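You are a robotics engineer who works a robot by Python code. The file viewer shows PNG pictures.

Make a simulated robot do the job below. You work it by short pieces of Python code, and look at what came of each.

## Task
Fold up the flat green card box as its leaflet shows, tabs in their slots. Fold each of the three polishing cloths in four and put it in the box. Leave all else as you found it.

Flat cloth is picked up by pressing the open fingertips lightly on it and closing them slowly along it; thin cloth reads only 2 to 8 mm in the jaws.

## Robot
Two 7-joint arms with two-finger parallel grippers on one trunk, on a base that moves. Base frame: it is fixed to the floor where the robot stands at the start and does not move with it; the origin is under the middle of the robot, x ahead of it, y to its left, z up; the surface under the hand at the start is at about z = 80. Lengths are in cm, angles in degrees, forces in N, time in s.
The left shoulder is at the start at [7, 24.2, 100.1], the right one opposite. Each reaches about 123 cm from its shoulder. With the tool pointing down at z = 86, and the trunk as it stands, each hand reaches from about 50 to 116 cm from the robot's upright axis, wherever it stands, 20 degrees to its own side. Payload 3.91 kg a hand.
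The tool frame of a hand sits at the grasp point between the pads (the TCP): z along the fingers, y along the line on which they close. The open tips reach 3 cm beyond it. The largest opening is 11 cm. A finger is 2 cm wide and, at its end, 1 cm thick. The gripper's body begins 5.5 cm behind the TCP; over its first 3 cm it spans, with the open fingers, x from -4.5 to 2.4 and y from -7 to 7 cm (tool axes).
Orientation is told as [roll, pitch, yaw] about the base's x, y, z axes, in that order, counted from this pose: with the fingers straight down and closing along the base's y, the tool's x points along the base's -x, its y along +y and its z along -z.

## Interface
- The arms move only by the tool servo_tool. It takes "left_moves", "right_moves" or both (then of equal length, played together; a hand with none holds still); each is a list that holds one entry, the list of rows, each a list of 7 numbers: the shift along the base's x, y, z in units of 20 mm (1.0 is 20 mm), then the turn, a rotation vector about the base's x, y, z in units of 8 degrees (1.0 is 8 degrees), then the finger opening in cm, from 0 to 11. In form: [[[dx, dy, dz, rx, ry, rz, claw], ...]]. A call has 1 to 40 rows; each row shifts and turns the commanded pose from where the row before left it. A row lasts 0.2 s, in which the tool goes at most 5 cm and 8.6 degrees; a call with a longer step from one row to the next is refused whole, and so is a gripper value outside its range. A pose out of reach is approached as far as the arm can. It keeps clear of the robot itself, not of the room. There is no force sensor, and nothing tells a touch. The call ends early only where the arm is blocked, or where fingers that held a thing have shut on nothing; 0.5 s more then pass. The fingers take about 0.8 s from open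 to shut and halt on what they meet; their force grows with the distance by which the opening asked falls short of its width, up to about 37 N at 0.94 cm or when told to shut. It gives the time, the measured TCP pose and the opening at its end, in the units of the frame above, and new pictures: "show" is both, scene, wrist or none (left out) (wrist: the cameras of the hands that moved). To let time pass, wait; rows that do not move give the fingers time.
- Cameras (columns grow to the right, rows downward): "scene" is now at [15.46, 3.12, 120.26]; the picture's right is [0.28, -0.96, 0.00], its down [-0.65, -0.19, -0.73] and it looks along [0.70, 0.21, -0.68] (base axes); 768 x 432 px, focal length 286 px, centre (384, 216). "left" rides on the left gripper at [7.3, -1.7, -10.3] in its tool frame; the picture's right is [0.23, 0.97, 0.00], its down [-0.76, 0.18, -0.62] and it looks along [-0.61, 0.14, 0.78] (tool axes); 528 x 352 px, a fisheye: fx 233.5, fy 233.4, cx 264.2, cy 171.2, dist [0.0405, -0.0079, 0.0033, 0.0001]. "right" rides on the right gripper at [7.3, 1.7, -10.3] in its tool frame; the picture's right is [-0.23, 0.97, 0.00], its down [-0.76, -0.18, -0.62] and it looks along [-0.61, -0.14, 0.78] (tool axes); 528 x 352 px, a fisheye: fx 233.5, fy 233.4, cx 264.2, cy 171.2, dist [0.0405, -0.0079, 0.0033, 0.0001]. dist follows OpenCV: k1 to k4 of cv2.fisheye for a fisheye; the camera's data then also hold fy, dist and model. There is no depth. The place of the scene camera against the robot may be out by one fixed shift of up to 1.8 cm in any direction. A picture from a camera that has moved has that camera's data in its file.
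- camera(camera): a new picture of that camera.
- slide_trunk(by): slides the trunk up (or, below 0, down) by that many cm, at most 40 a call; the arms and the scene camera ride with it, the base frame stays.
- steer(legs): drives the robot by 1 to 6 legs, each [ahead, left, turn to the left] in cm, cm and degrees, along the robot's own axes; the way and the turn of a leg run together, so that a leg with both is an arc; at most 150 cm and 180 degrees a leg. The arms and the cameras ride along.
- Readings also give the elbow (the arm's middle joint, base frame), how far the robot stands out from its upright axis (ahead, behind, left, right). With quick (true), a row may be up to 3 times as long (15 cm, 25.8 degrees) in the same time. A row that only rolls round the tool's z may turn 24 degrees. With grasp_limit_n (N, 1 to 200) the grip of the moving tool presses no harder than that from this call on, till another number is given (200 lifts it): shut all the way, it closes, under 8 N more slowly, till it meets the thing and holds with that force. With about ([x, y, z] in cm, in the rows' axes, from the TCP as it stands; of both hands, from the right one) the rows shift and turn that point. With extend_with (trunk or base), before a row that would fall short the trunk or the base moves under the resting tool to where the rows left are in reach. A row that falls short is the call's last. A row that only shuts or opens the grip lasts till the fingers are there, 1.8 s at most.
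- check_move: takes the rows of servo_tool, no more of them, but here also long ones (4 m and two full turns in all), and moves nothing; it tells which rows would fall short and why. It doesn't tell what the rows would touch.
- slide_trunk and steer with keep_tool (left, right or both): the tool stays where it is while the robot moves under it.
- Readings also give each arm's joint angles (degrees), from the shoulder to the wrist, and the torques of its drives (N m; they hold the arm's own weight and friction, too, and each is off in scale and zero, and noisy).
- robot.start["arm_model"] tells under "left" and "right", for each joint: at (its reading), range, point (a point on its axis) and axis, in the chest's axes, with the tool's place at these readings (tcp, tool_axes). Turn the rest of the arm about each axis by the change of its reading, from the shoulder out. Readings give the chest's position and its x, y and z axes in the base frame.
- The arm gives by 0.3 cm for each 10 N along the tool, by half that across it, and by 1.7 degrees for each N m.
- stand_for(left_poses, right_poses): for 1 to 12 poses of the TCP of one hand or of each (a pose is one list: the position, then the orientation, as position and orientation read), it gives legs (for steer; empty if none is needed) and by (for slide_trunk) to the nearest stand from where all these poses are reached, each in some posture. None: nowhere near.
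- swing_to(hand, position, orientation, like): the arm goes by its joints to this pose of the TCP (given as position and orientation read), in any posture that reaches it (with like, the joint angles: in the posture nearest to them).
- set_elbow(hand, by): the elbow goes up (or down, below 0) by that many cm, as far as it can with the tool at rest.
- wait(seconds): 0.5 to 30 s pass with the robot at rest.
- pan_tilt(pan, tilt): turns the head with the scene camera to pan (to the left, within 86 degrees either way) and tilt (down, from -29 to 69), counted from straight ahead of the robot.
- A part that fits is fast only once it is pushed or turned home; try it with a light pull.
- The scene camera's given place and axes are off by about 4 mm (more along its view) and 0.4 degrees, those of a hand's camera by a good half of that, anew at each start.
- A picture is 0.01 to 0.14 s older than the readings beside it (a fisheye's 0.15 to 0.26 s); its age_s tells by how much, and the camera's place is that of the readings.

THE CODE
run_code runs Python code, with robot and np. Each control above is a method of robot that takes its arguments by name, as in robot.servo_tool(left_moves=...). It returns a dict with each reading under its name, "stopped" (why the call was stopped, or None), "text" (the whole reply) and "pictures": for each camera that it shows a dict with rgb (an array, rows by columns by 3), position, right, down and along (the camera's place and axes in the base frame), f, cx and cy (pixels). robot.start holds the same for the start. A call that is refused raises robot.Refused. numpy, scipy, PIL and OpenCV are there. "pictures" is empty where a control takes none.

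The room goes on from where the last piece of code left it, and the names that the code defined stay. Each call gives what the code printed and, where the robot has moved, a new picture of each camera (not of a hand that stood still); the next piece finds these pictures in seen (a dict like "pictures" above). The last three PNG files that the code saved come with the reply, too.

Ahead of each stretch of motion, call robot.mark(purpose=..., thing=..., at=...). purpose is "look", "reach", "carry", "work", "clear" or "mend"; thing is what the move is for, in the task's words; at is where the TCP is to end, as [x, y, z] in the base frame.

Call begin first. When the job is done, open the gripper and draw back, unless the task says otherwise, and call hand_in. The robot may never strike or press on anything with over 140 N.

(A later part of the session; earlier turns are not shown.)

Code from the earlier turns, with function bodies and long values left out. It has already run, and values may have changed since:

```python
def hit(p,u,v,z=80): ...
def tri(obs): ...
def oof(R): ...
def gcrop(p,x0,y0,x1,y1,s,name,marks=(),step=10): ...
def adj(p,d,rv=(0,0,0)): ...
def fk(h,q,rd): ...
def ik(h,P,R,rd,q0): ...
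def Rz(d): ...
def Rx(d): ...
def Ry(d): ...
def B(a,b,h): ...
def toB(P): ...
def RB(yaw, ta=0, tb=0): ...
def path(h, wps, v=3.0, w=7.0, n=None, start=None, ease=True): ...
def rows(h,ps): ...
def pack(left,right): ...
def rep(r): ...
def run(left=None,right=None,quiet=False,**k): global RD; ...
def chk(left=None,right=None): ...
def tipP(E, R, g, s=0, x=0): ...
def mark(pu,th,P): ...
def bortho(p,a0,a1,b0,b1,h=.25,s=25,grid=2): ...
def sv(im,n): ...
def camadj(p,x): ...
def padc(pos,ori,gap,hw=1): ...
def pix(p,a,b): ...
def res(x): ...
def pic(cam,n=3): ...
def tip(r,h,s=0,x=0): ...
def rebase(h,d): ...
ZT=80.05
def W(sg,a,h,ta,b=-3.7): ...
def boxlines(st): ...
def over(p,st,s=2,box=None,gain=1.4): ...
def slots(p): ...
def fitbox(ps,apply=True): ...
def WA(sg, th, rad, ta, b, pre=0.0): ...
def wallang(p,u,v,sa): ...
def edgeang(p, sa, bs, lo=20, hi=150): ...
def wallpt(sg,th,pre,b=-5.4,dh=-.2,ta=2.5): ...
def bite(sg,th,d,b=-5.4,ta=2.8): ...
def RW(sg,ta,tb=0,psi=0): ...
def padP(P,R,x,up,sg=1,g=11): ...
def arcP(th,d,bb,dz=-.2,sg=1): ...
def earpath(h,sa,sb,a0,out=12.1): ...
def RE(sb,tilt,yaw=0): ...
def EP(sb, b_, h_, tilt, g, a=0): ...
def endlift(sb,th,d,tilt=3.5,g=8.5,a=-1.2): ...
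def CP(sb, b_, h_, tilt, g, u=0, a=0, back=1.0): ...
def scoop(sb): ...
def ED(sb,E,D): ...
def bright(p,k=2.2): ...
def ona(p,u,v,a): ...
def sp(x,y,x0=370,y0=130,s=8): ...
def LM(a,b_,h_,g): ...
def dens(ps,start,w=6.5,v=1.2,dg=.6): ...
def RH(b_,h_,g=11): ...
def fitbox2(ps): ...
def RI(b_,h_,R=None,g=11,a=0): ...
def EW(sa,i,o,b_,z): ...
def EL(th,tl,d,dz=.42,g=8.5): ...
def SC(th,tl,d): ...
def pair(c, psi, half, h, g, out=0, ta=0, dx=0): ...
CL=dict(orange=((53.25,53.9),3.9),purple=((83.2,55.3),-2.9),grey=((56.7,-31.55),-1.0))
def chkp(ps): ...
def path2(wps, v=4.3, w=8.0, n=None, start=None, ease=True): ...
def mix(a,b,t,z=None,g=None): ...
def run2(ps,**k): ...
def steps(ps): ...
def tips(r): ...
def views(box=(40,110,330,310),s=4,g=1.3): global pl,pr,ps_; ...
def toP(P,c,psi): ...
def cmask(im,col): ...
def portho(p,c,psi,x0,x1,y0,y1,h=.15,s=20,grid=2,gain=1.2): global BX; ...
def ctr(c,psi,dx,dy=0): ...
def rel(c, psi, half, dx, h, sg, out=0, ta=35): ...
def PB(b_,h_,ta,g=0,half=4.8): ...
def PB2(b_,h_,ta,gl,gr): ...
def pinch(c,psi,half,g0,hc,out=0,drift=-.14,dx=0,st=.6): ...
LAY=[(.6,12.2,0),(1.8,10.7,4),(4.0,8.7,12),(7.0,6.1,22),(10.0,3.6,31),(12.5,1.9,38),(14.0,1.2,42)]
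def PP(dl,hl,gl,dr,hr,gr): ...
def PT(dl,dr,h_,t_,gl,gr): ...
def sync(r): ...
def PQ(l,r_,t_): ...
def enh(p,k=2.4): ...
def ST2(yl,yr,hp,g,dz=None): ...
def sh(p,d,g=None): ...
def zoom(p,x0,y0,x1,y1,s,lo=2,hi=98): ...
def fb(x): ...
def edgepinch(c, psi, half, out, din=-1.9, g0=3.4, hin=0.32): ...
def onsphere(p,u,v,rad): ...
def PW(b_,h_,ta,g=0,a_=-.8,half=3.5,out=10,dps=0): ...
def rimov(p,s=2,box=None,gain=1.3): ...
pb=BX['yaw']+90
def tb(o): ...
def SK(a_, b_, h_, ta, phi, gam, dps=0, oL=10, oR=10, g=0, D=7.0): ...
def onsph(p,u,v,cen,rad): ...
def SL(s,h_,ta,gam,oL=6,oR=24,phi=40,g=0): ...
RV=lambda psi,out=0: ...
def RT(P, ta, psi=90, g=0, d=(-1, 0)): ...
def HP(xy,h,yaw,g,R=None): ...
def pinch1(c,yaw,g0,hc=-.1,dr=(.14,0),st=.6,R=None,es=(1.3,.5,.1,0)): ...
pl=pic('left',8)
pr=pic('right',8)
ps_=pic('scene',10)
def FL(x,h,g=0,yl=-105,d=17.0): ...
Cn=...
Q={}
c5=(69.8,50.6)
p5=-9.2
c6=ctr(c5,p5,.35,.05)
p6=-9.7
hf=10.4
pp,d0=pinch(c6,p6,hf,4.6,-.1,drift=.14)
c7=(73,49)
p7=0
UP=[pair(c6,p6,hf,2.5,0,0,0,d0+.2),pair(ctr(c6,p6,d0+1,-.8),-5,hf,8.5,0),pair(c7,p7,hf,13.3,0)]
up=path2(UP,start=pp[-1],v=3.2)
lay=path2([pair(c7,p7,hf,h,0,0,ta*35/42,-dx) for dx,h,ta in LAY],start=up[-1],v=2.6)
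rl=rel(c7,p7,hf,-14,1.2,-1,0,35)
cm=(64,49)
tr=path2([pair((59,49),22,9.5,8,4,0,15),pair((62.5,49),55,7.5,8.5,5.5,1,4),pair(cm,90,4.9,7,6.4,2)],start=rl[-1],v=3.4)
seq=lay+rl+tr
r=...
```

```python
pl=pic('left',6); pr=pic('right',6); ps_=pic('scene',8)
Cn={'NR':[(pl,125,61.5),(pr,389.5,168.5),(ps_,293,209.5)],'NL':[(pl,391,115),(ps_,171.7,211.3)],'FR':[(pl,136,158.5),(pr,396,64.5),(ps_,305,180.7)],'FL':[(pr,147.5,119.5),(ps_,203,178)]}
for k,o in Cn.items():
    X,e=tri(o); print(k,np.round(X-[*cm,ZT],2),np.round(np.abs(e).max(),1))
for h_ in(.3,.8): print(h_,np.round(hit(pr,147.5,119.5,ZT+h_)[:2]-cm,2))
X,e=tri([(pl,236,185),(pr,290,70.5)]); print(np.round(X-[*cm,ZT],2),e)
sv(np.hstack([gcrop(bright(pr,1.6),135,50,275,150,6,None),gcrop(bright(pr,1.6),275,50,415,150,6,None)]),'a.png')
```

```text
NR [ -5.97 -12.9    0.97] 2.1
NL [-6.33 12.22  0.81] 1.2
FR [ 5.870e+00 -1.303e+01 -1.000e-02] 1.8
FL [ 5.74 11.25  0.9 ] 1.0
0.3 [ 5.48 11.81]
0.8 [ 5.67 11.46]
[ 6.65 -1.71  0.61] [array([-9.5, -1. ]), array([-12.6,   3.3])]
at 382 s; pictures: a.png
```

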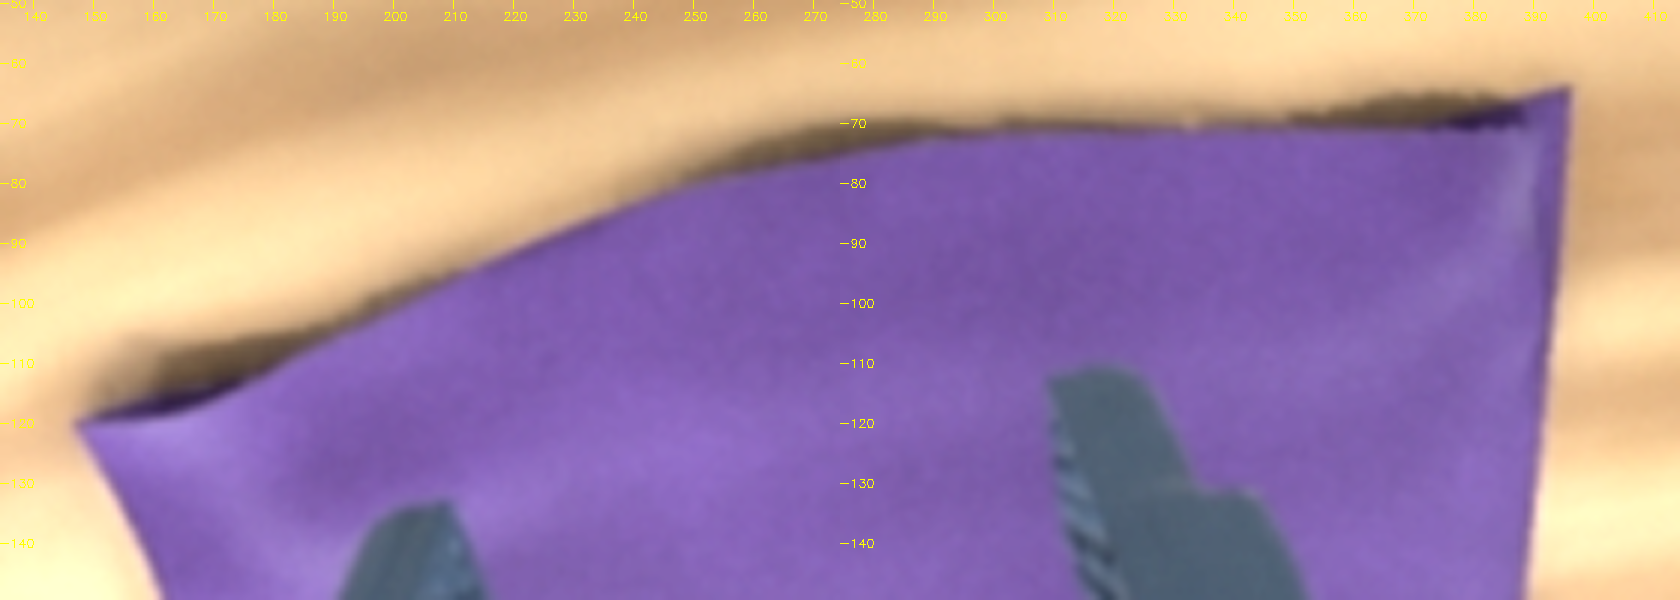

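```python
def pinchM(c,psi,half,g0,hc,out,st=.55,dr=-.14):
    ps=[pair(c,psi,half,hc+e,g0,out) for e in(2.7,1.3,.5,.1,0)]
    G=list(np.arange(g0-st,1.1,-st))+[0,0,0]
    return ps+[pair(ctr(c,psi,0,dr*(i+1)),psi,half,hc,float(g),out) for i,g in enumerate(G)],ctr(c,psi,0,dr*len(G))
c8=(cm[0],cm[1]-.42); p8=88.8; hm=4.4; om=4
pp,c9=pinchM(c8,p8,hm,6.6,-.03,om,dr=.135)
seq=path2([pp[0]],v=2.6)+pp[1:]; r_=chkp(seq)
mark('reach','purple polishing cloth',pp[4][0][0])
r=run2(seq); tips(r)
views((140,120,360,250),5)
```

```text
every row is in reach
left at [57.96 48.72 83.27] box [-0.65 37.6   3.22] ori [0.0, -4.1, -1.2] gap 0.38 err [0.19 0.01 0.26] [-0.  -0.1 -0. ] 
   tq [25.88, -10.89, 13.95, 1.05, 0.19, -0.64, -0.33] q [108.3, 66.9, -107.2, 126.7, 91.4, -83.3, 57.6]
right at [67.2  48.51 83.35] box [ 8.52 36.41  3.3 ] ori [0.0, -4.1, 178.6] gap 0.38 err [ 0.21 -0.01  0.34] [ 0.   0.1 -0.2] 
   tq [40.23, 6.49, 19.32, -4.87, 0.14, 0.6, -0.15] q [106.1, -5.7, -106.6, 77.6, 113.8, -76.8, -100.9]
t 386.4 stopped None
left [[58.18, 48.91, 0.23], [58.17, 48.53, 0.23]]
right [[66.98, 48.33, 0.31], [66.99, 48.71, 0.31]]
at 386 s; pictures: scene, right, left, a.png, b.png
```

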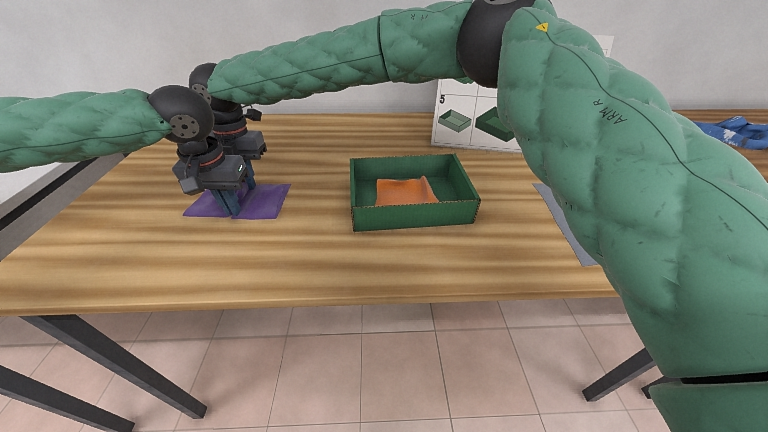

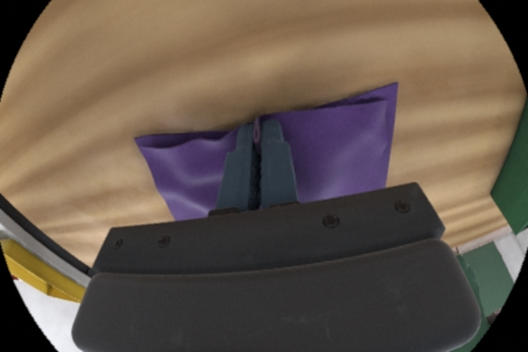

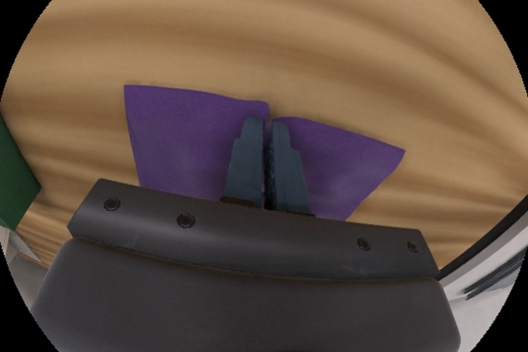

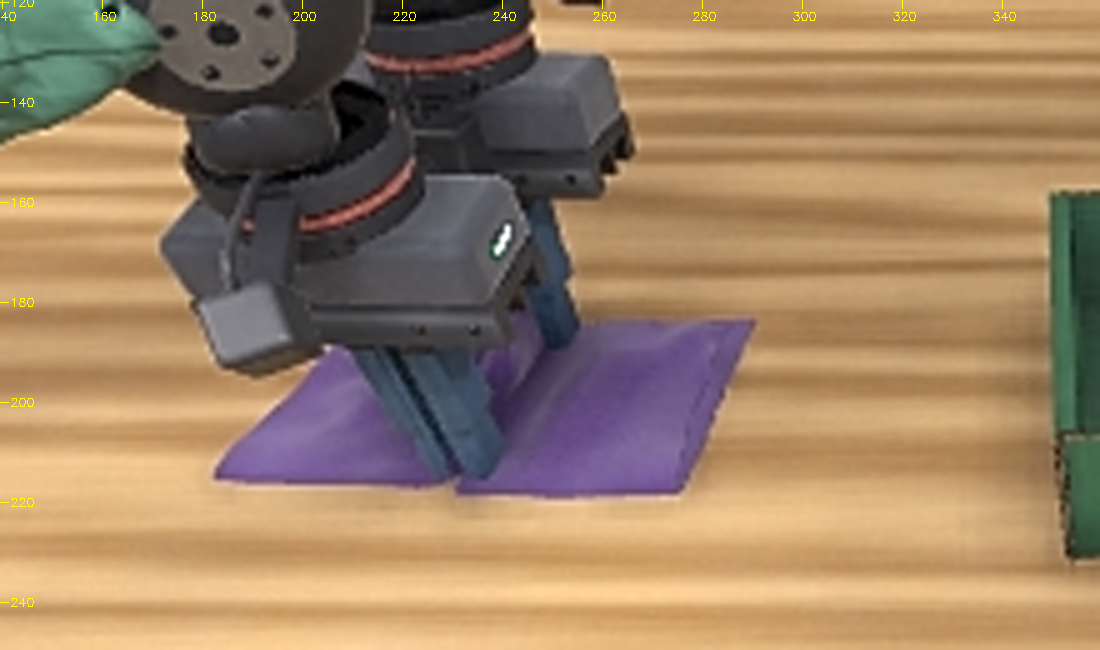

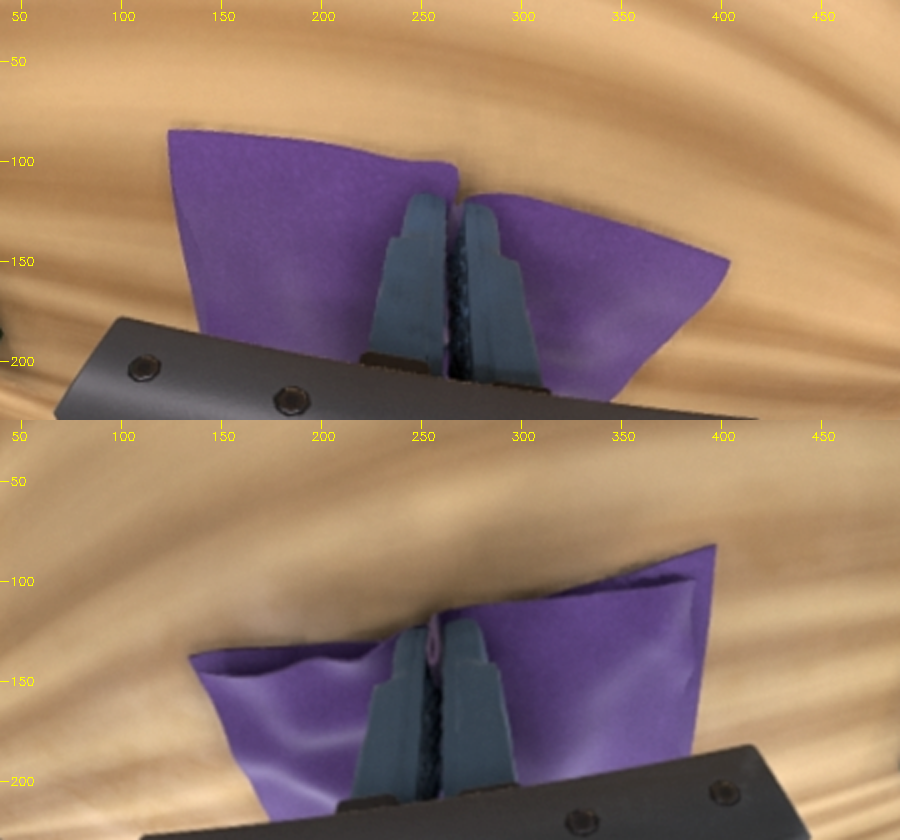

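```python
def PW2(b_,h_,ta,g=0,a_=0): return pair(B(a_,0,0)[:2],pb,hm,h_,g,om,ta,b_)
UP=[pair(c9,p8,hm,2.5,0,om),pair(ctr(c9,p8,-1.5),p8+2,hm,8.5,0,om),pair(ctr(c9,p8,-6,.8),p8+5,hm,13,0,om),PW2(23,13.6,0)]
up=path2(UP,v=3.2); up.append(up[-1]); r_=chkp(up)
mark('carry','purple polishing cloth',PW2(-4,3.1,25)[0][0])
r=run2(up); tips(r); print(r['right_elbow'],r['left_elbow'])
views((220,100,400,230),6)
```

```text
every row is in reach
left at [55.7  33.85 96.81] box [-4.48 23.06 16.76] ori [-0.2, -4.0, 5.9] gap 0.38 err [0.13 0.07 0.17] [-0.2 -0.  -0.2] 
   tq [34.89, -12.57, 15.48, -4.07, -0.47, -0.29, -0.36] q [116.5, 51.4, -99.6, 126.7, 105.4, -88.6, 79.7]
right at [64.82 34.8  96.72] box [ 4.69 23.03 16.67] ori [0.1, -4.0, -174.2] gap 0.38 err [0.08 0.04 0.08] [-0.1 -0.  -0.3] 
   tq [45.12, 5.42, 20.44, -6.02, -0.14, 0.8, -0.08] q [114.4, 9.7, -101.3, 92.8, 117.3, -83.4, -107.1]
t 389.0 stopped None
left [[55.89, 34.05, 13.77], [55.93, 33.67, 13.77]]
right [[64.63, 34.58, 13.68], [64.59, 34.96, 13.68]]
[52.4, -13.6, 121.5] [35.9, 80.4, 115.7]
at 390 s; pictures: scene, right, left, a.png, b.png
```

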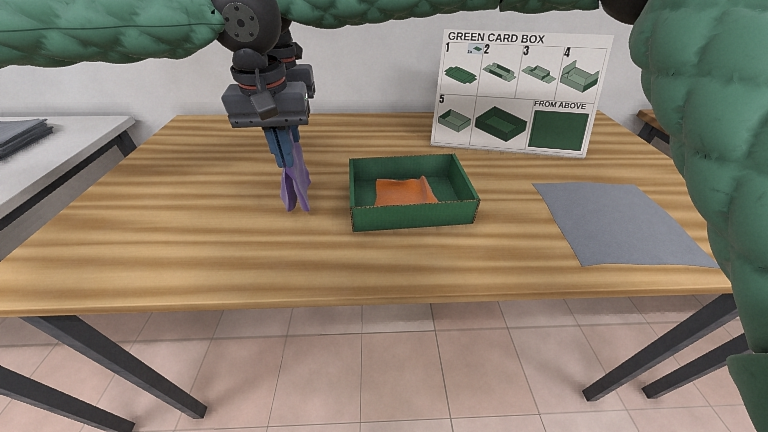

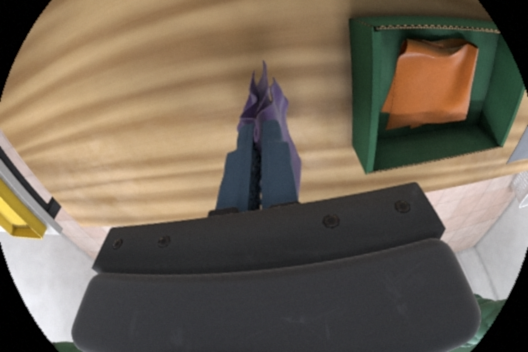

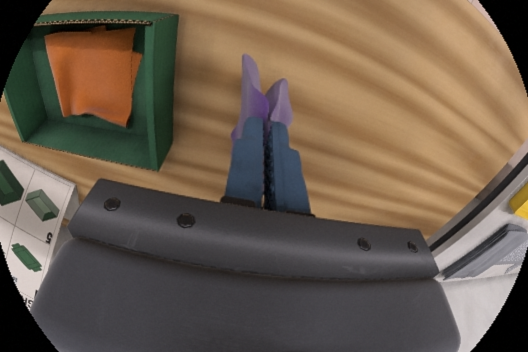

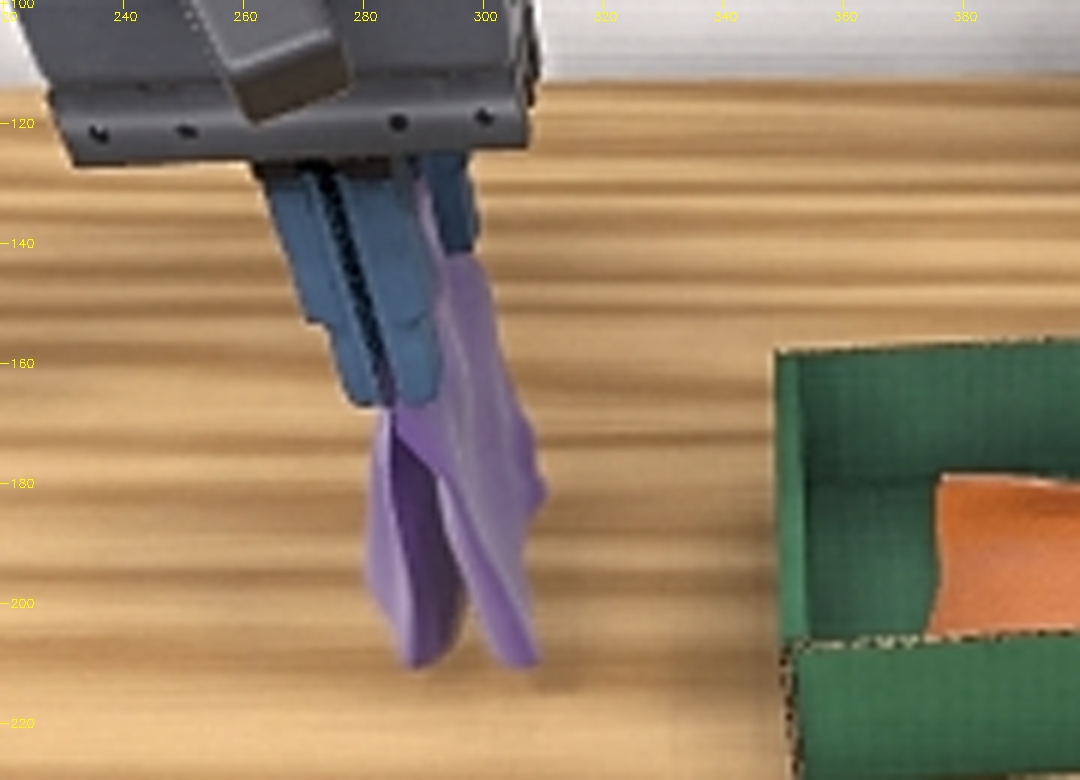

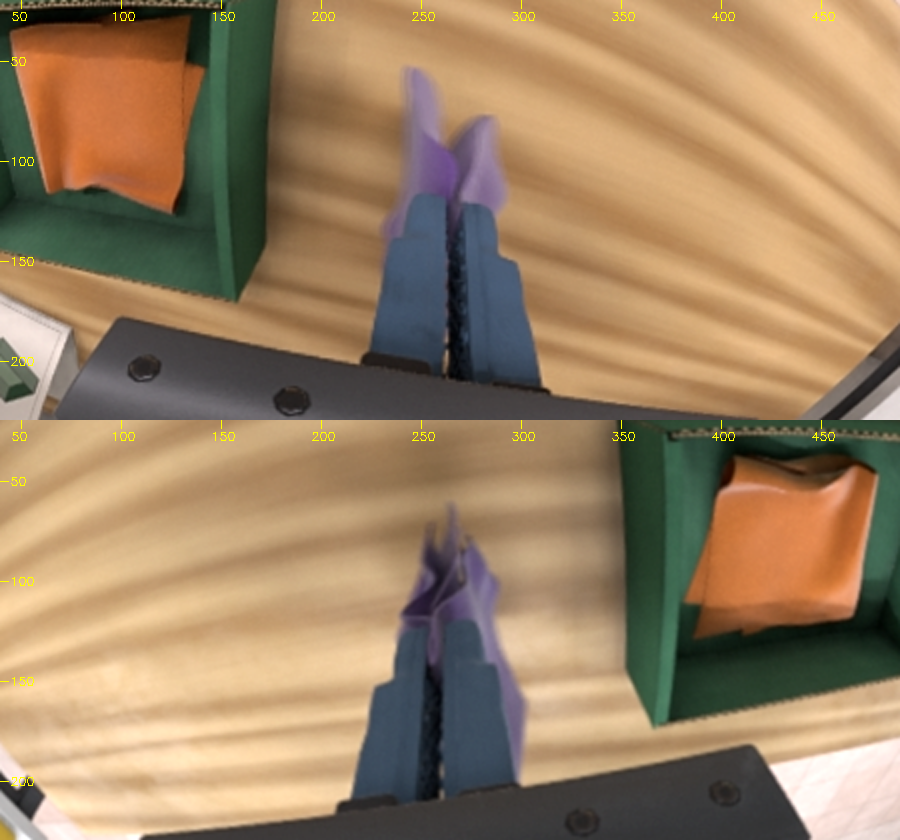

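```python
pl=pic('left',10); pr=pic('right',10); ps_=pic('scene',10)
sv(np.hstack([gcrop(bright(pl,1.5),30,10,160,140,7,None),gcrop(bright(pr,1.5),370,20,500,150,7,None)]),'a.png')
sv(np.hstack([bortho(q,-10,10,-13,13,1.0,24) for q in(pl,pr)]),'b.png')
```

```text
at 391 s; pictures: a.png, b.png
```

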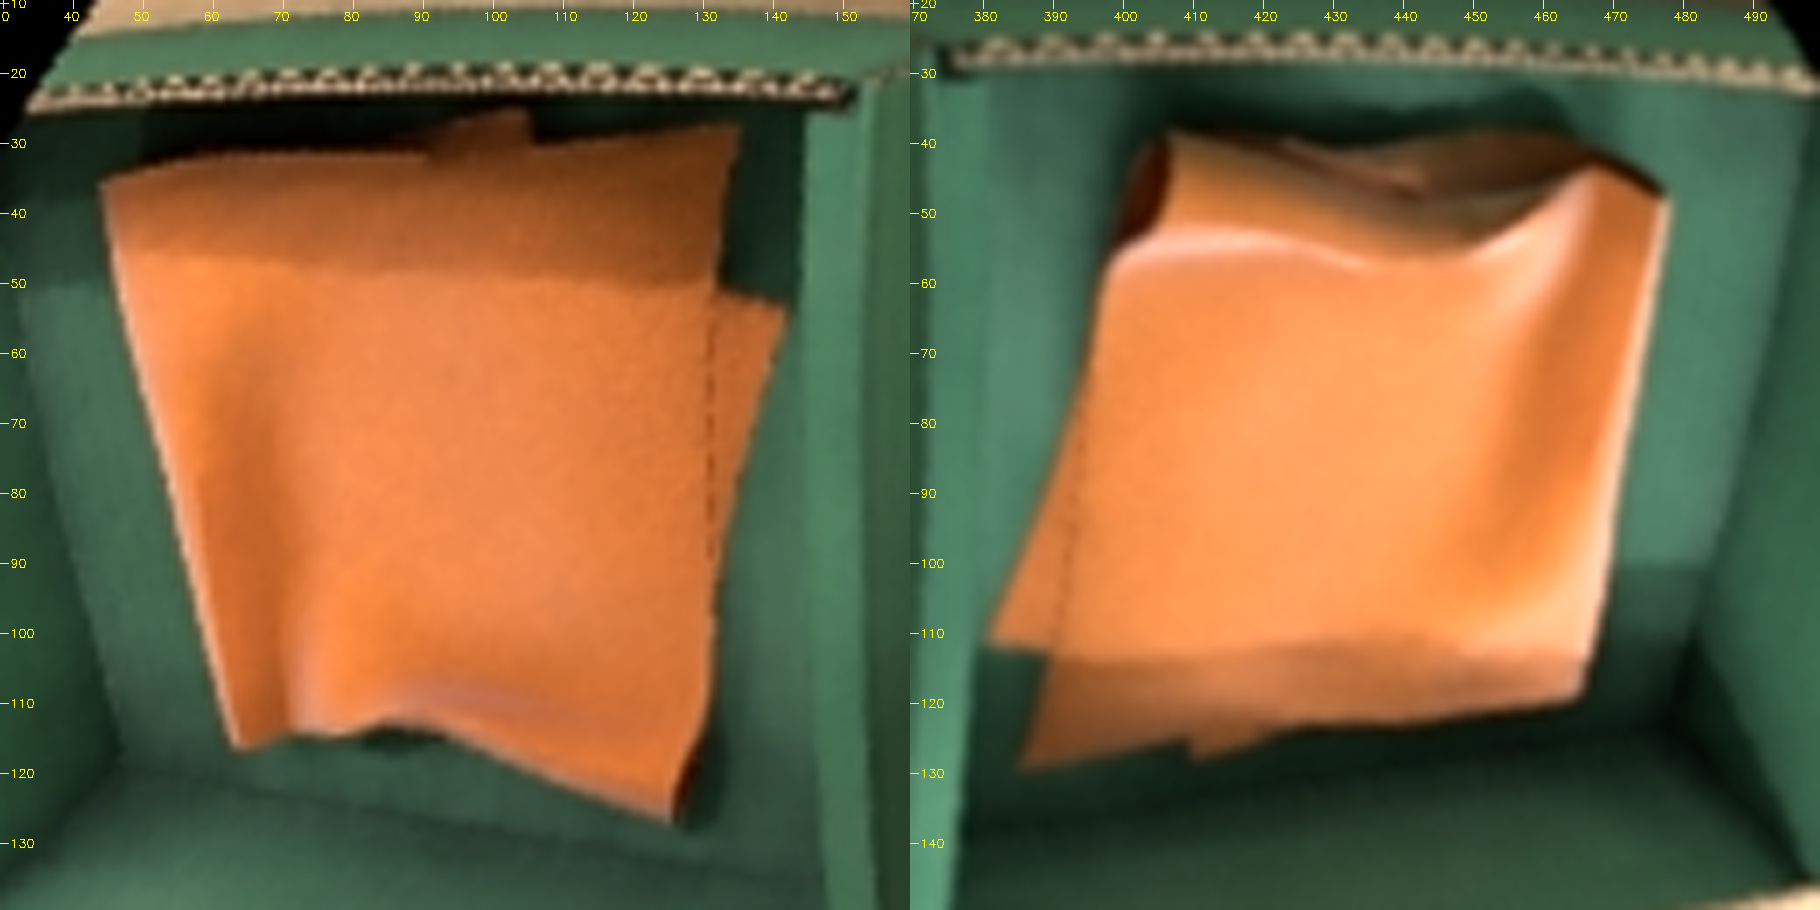

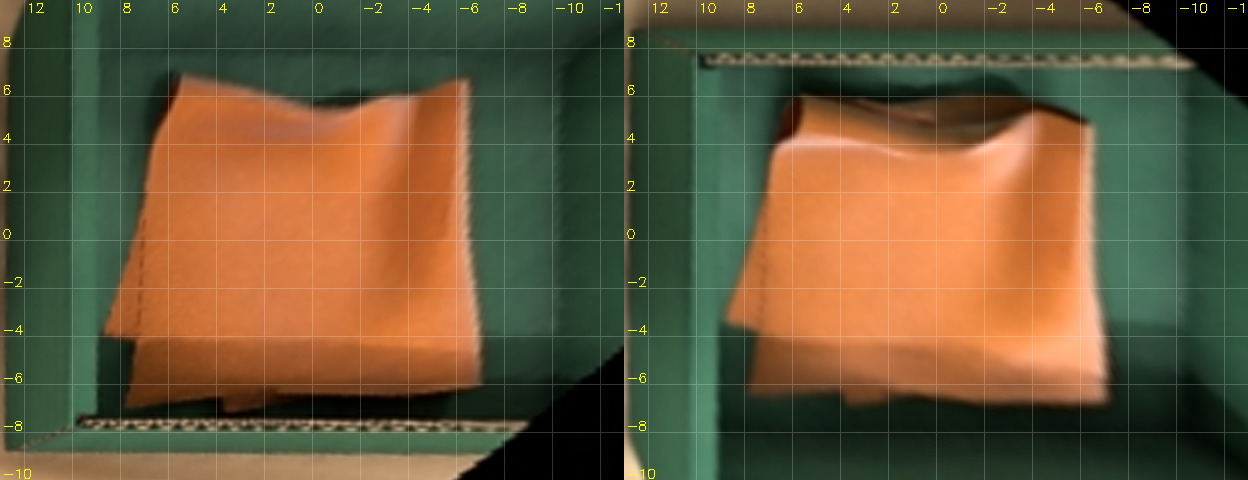

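```python
WL=[PW2(16,12.6,5),PW2(10,10.3,13),PW2(5,8.4,20),PW2(.5,6.2,24),PW2(-2.3,4.4,25),PW2(-3.8,3.3,25)]
ps=path2(WL,v=2.8); ps.append(ps[-1]); r_=chkp(ps)
q=ps[-1]
for i in(0,1): print([np.round(toB(q[i][0]+q[i][1]@np.array([x,y,-5.5])),1).tolist() for x in(-4.5,2.4) for y in(-7,7)])
r=run2(ps); tips(r); print(r['right_elbow'],r['left_elbow'])
views((320,100,520,250),6)
sv(np.hstack([bortho(q,-10,10,-13,13,2.4,24) for q in(pl,pr)]),'c.png')
```

```text
every row is in reach
[[-0.5, -13.9, 8.3], [-0.5, -1.2, 14.2], [-7.4, -13.7, 7.9], [-7.4, -1.0, 13.8]]
[[0.5, -1.2, 14.2], [0.5, -13.9, 8.3], [7.4, -1.0, 13.8], [7.4, -13.7, 7.9]]
left at [58.63  5.93 86.23] box [-4.53 -5.02  6.18] ori [25.2, -3.8, 4.2] gap 0.38 err [0.07 0.06 0.17] [ 0.2 -0.2 -0.2] 
   tq [46.26, 1.53, 16.41, -3.2, -0.35, -0.85, -0.42] q [111.1, 9.6, -107.0, 105.7, 105.1, -97.6, 95.6]
right at [67.81  6.88 86.15] box [ 4.7  -5.05  6.1 ] ori [-24.9, -3.6, -172.4] gap 0.38 err [0.09 0.03 0.09] [-0.1 -0.  -0.2] 
   tq [38.94, -3.67, 23.84, -3.51, 0.01, 0.94, -0.18] q [101.5, 44.7, -99.8, 109.1, 114.4, -67.4, -127.6]
t 394.3 stopped None
left [[58.7, 7.39, 3.55], [58.73, 7.05, 3.39]]
right [[67.49, 7.94, 3.3], [67.46, 8.28, 3.46]]
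[43.3, -43.6, 107.4] [53.6, 45.9, 118.3]
at 395 s; pictures: scene, right, left, a.png, b.png, c.png
```

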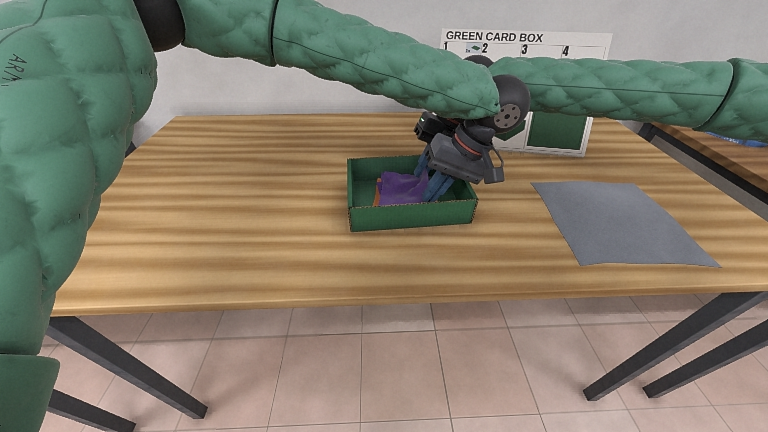

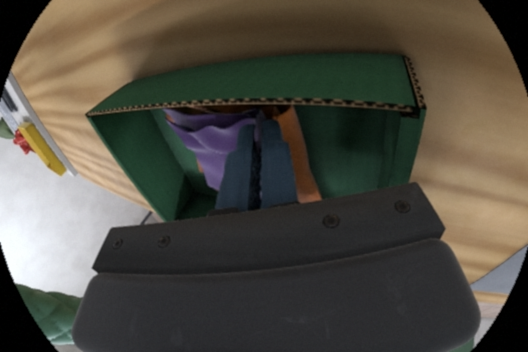

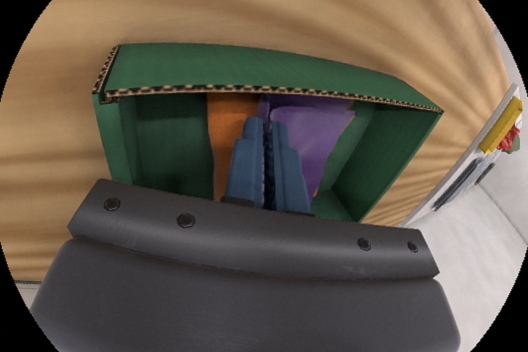

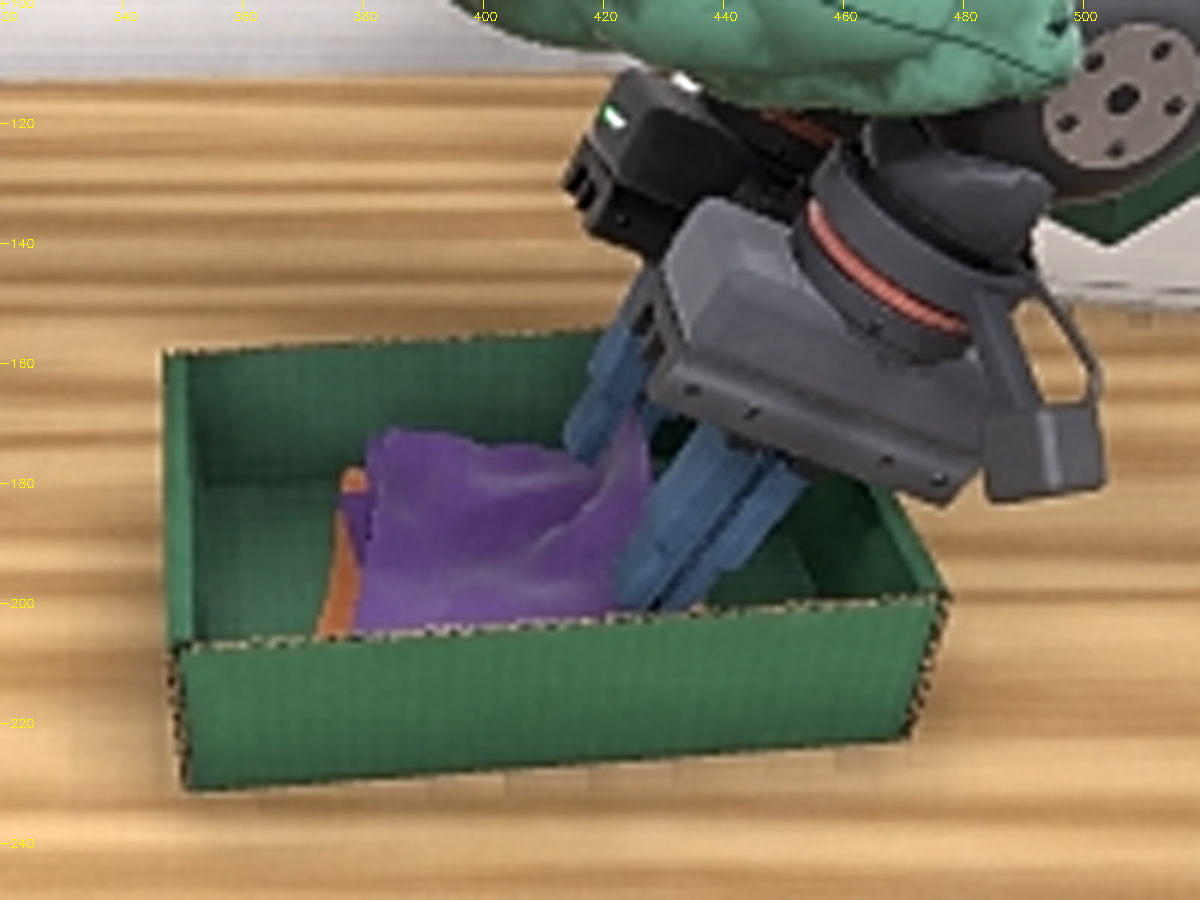

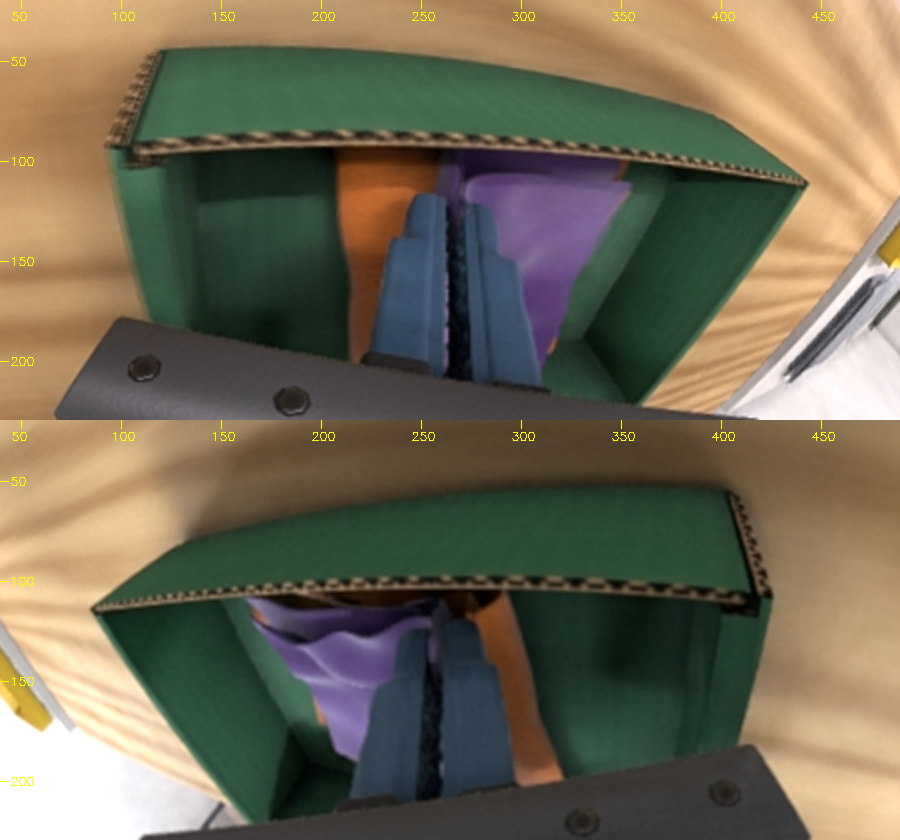

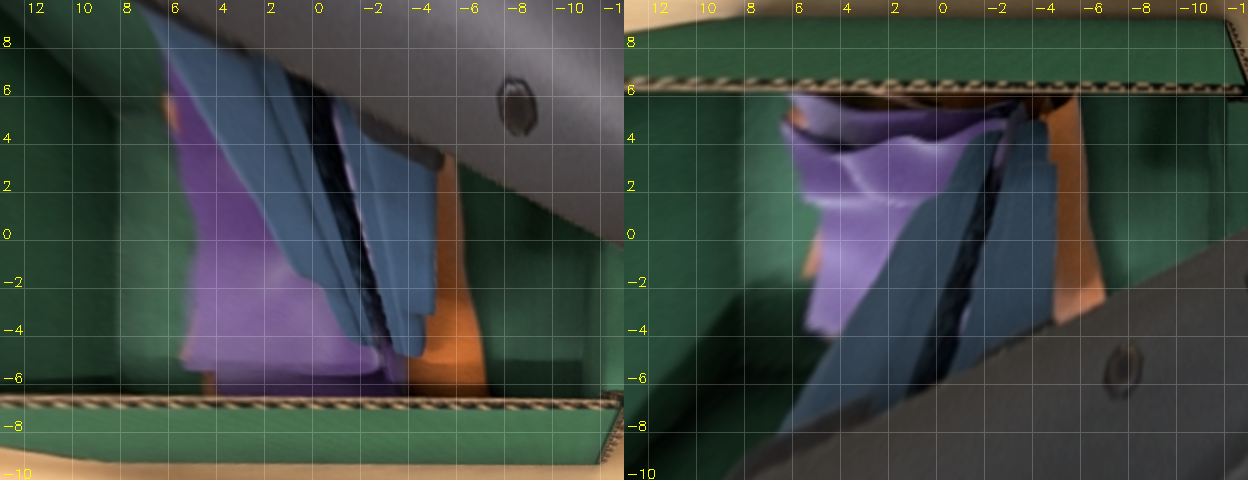

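```python
rl=[PW2(-3.9,3.45,25,1.4),PW2(-4.1,3.75,24,1.9),PW2(-4.9,4.7,21,2.0),PW2(-6,5.7,17,2.0),PW2(-7,7.3,12,2.2)]
cg,pg=CL['grey']
tr=path2([pair(B(0,-9.5,0)[:2],88,5,12,2.8,4,6),pair((61,-11),58,7.3,12.5,3.6,2,0),pair((58,-24),22,9.6,9.5,4.4),pair(cg,pg,10.55,5,4.8)],start=rl[-1],v=3.8)
tr.append(tr[-1]); print(len(rl+tr)); r_=chkp(rl+tr)
mark('clear','purple polishing cloth',rl[-1][0][0]); r=run2(rl+tr[:3],quiet=True)
if not r['stopped']:
    mark('reach','grey polishing cloth',tr[-1][0][0]); r=run2(tr[3:]); print(r['right_elbow'],r['left_elbow'])
views((320,100,520,250),6)
sv(np.hstack([portho(q,cg,pg,-15,15,-15,15,h=.15,s=20) for q in (pl,pr,ps_)]),'c.png')
```

```text
22
every row is in reach
left at [ 57.03 -20.98  88.19] box [ -8.98 -31.6    8.14] ori [-0.1, -0.1, -90.9] gap 4.67 err [0.15 0.02 0.14] [-0.1  0.1  0.1] 
   tq [46.86, 1.75, 18.4, -1.23, -0.27, -0.25, -0.35] q [99.3, -7.4, -90.8, 86.2, 98.9, -88.2, 2.5]
right at [ 56.72 -42.08  88.22] box [-11.53 -52.55   8.17] ori [-0.1, 0.0, 89.0] gap 4.78 err [0.2  0.02 0.17] [-0.  -0.1  0. ] 
   tq [17.92, -22.61, 22.8, -0.53, -0.13, 0.64, -0.15] q [121.9, 85.4, -114.4, 114.0, 94.7, -95.5, -60.7]
t 401.2 stopped None
[10.4, -61.8, 102.8] [55.4, 29.8, 108.6]
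at 401 s; pictures: scene, right, left, a.png, b.png, c.png
```

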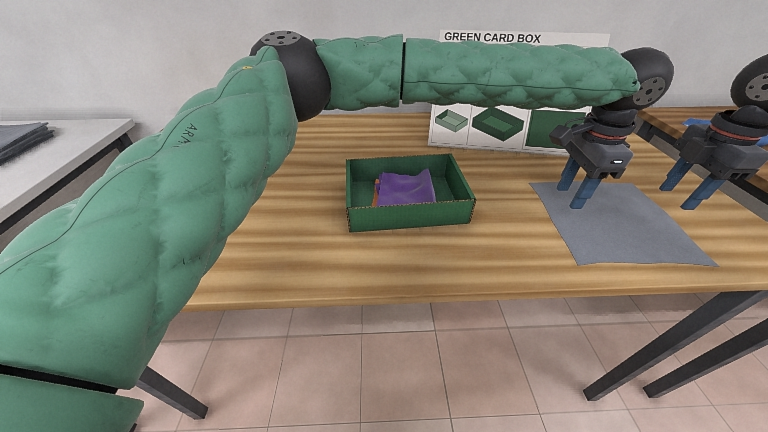

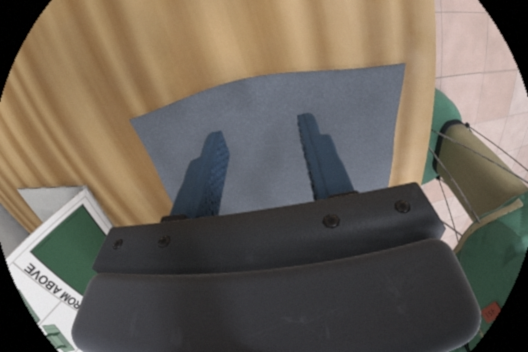

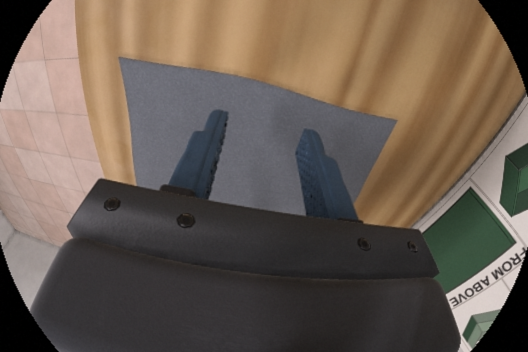

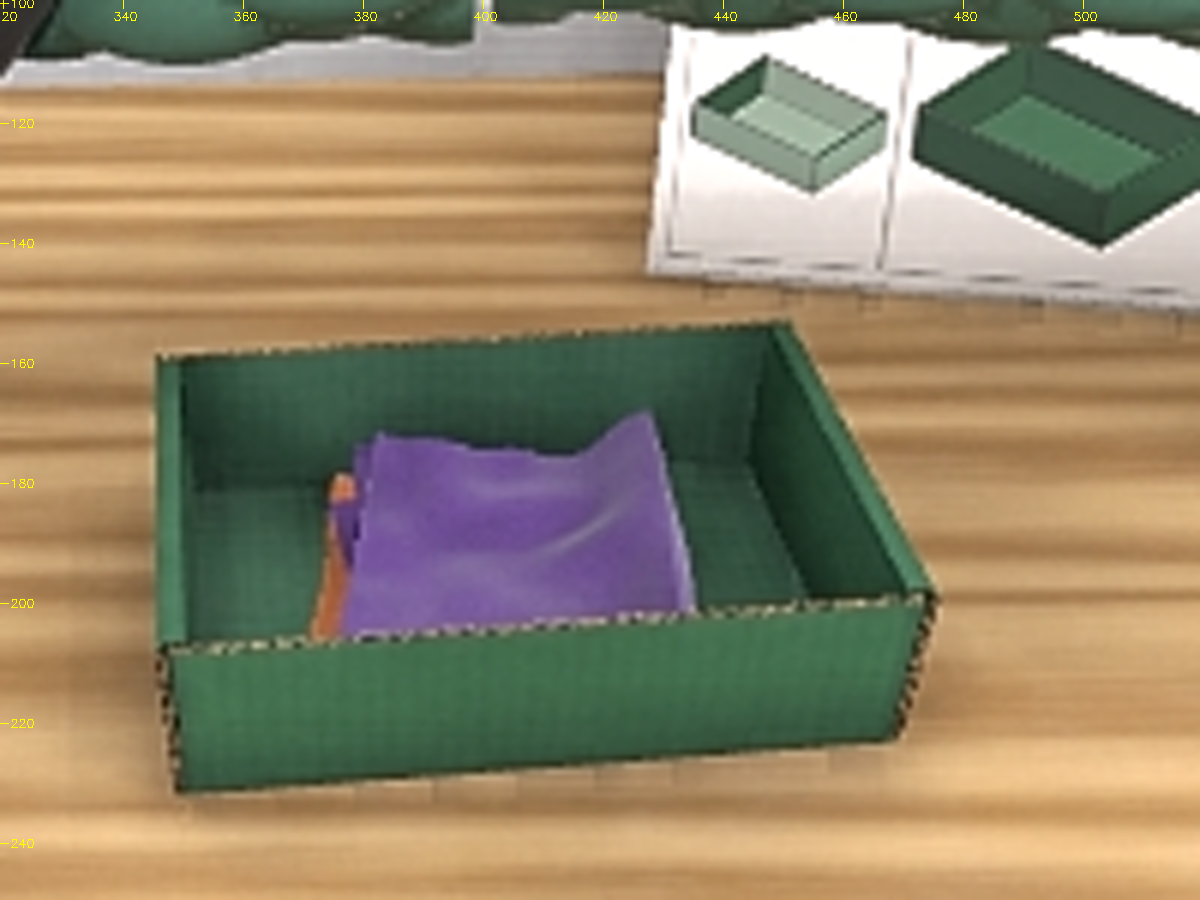

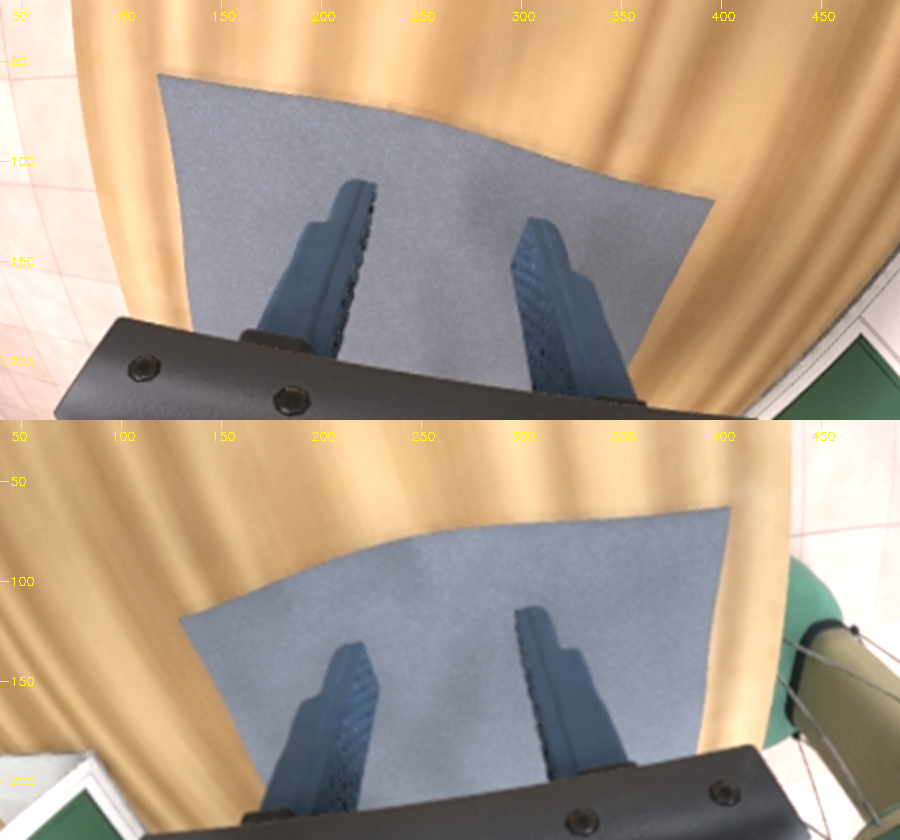

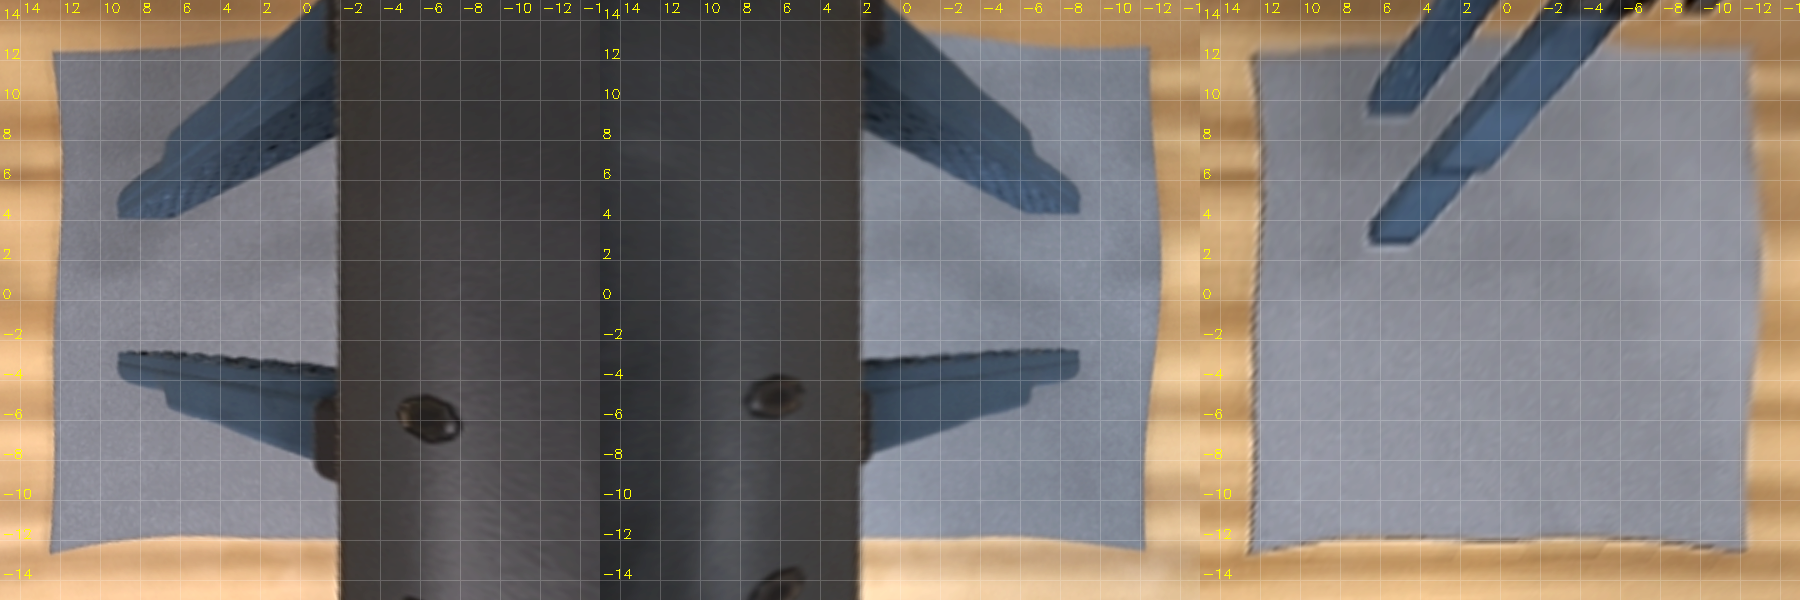

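```python
cg2=ctr(cg,pg,.15,-.3); pg2=pg+.4; hf=10.6
pp,d0=pinch(cg2,pg2,hf,4.8,-.1,drift=.14)
seq=path2([pp[0]],v=3.2)+pp[1:]
c7=(71.5,-27); p7=2
UP=[pair(cg2,pg2,hf,2.5,0,0,0,d0+.6),pair(ctr(cg2,pg2,d0+4,1.2),0,hf,9.5,0),pair(ctr(c7,p7,-3,-.5),p7,hf,13.8,0),pair(c7,p7,hf,13.5,0)]
up=path2(UP,start=pp[-1],v=3.2)
lay=path2([pair(c7,p7,hf,h,0,0,ta*35/42,-dx) for dx,h,ta in LAY],start=up[-1],v=2.6)
rl=rel(c7,p7,hf,-14,1.2,-1,0,35)
cm=ctr(c7,p7,-9)
tr=path2([pair(ctr(c7,p7,-14),p7+22,9.5,8,4,0,15),pair(ctr(c7,p7,-10.5),p7+55,7.5,8.5,5.5,1,4),pair(cm,p7+90,4.6,7,6.4,4)],start=rl[-1],v=3.4)
print(len(seq+up),len(lay+rl+tr))
r_=chkp(seq+up)
al=seq[3::3]+up[1::2]+lay+rl+tr; print(len(al)); r_=chkp(al[-40:] if len(al)>40 else al)
```

```text
23 29
every row is in reach
37
every row is in reach
at 401 s; pictures: scene
```

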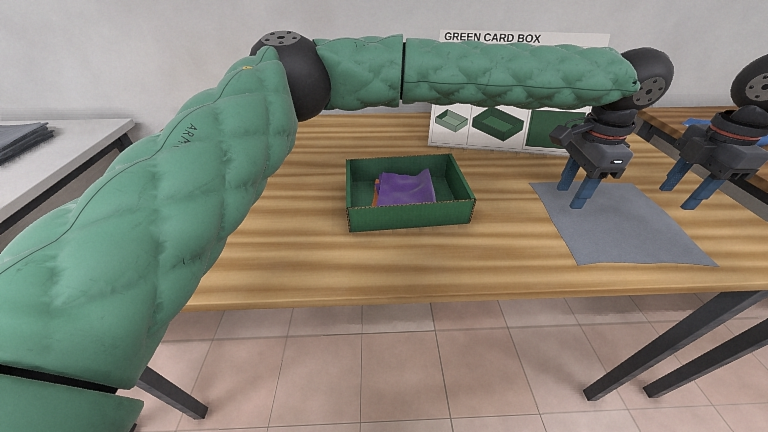

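```python
mark('reach','grey polishing cloth',pp[4][0][0])
r=run2(seq); tips(r); print(r['right_elbow'],r['left_elbow'])
if min(r['left_finger_gap'],r['right_finger_gap'])>.1 and not r['stopped']:
    mark('work','grey polishing cloth',up[-1][0][0])
    r=run2(up); tips(r); print(r['right_elbow'],r['left_elbow'])
views((480,70,720,230),5)
```

```text
left at [ 58.33 -21.26  83.15] box [ -7.72 -32.02   3.1 ] ori [-0.2, 0.1, -90.5] gap 0.3 err [0.11 0.01 0.2 ] [0.1 0.2 0.1] 
   tq [46.66, 0.75, 16.99, -0.71, -0.62, -0.39, -0.25] q [96.6, -7.9, -93.6, 84.6, 96.6, -85.9, 1.5]
right at [ 58.13 -42.39  83.24] box [-10.16 -53.01   3.19] ori [-0.2, -0.3, 89.4] gap 0.3 err [0.14 0.08 0.29] [ 0.3 -0.2 -0. ] 
   tq [17.6, -19.26, 21.56, -1.25, -0.36, 0.74, -0.02] q [117.2, 84.6, -115.4, 112.6, 92.6, -90.1, -61.9]
t 404.4 stopped None
left [[58.47, -21.26, 0.1], [58.17, -21.25, 0.1]]
right [[57.99, -42.37, 0.19], [58.29, -42.38, 0.19]]
[11.3, -61.7, 102.4] [55.7, 29.3, 105.8]
left at [ 71.29 -16.41  96.66] box [  5.69 -28.58  16.61] ori [0.2, 0.0, -88.1] gap 0.3 err [ 0.16 -0.    0.11] [ 0.  -0.2 -0.1] 
   tq [51.3, 3.46, 16.79, -2.65, -0.35, -0.41, -0.39] q [103.2, -5.3, -88.7, 70.8, 101.7, -93.8, -11.5]
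right at [ 71.98 -37.62  96.7 ] box [  4.12 -49.74  16.65] ori [0.2, -0.1, 92.0] gap 0.3 err [ 0.11 -0.03  0.15] [0.1 0.2 0. ] 
   tq [30.91, -20.02, 24.14, -4.37, -0.45, 0.4, -0.24] q [122.0, 66.2, -113.6, 95.1, 102.5, -94.6, -65.1]
t 407.2 stopped None
left [[71.45, -16.4, 13.61], [71.15, -16.41, 13.61]]
right [[71.82, -37.62, 13.65], [72.12, -37.61, 13.65]]
[25.0, -56.2, 111.8] [55.0, 31.8, 112.1]
at 408 s; pictures: scene, right, left, a.png, b.png
```

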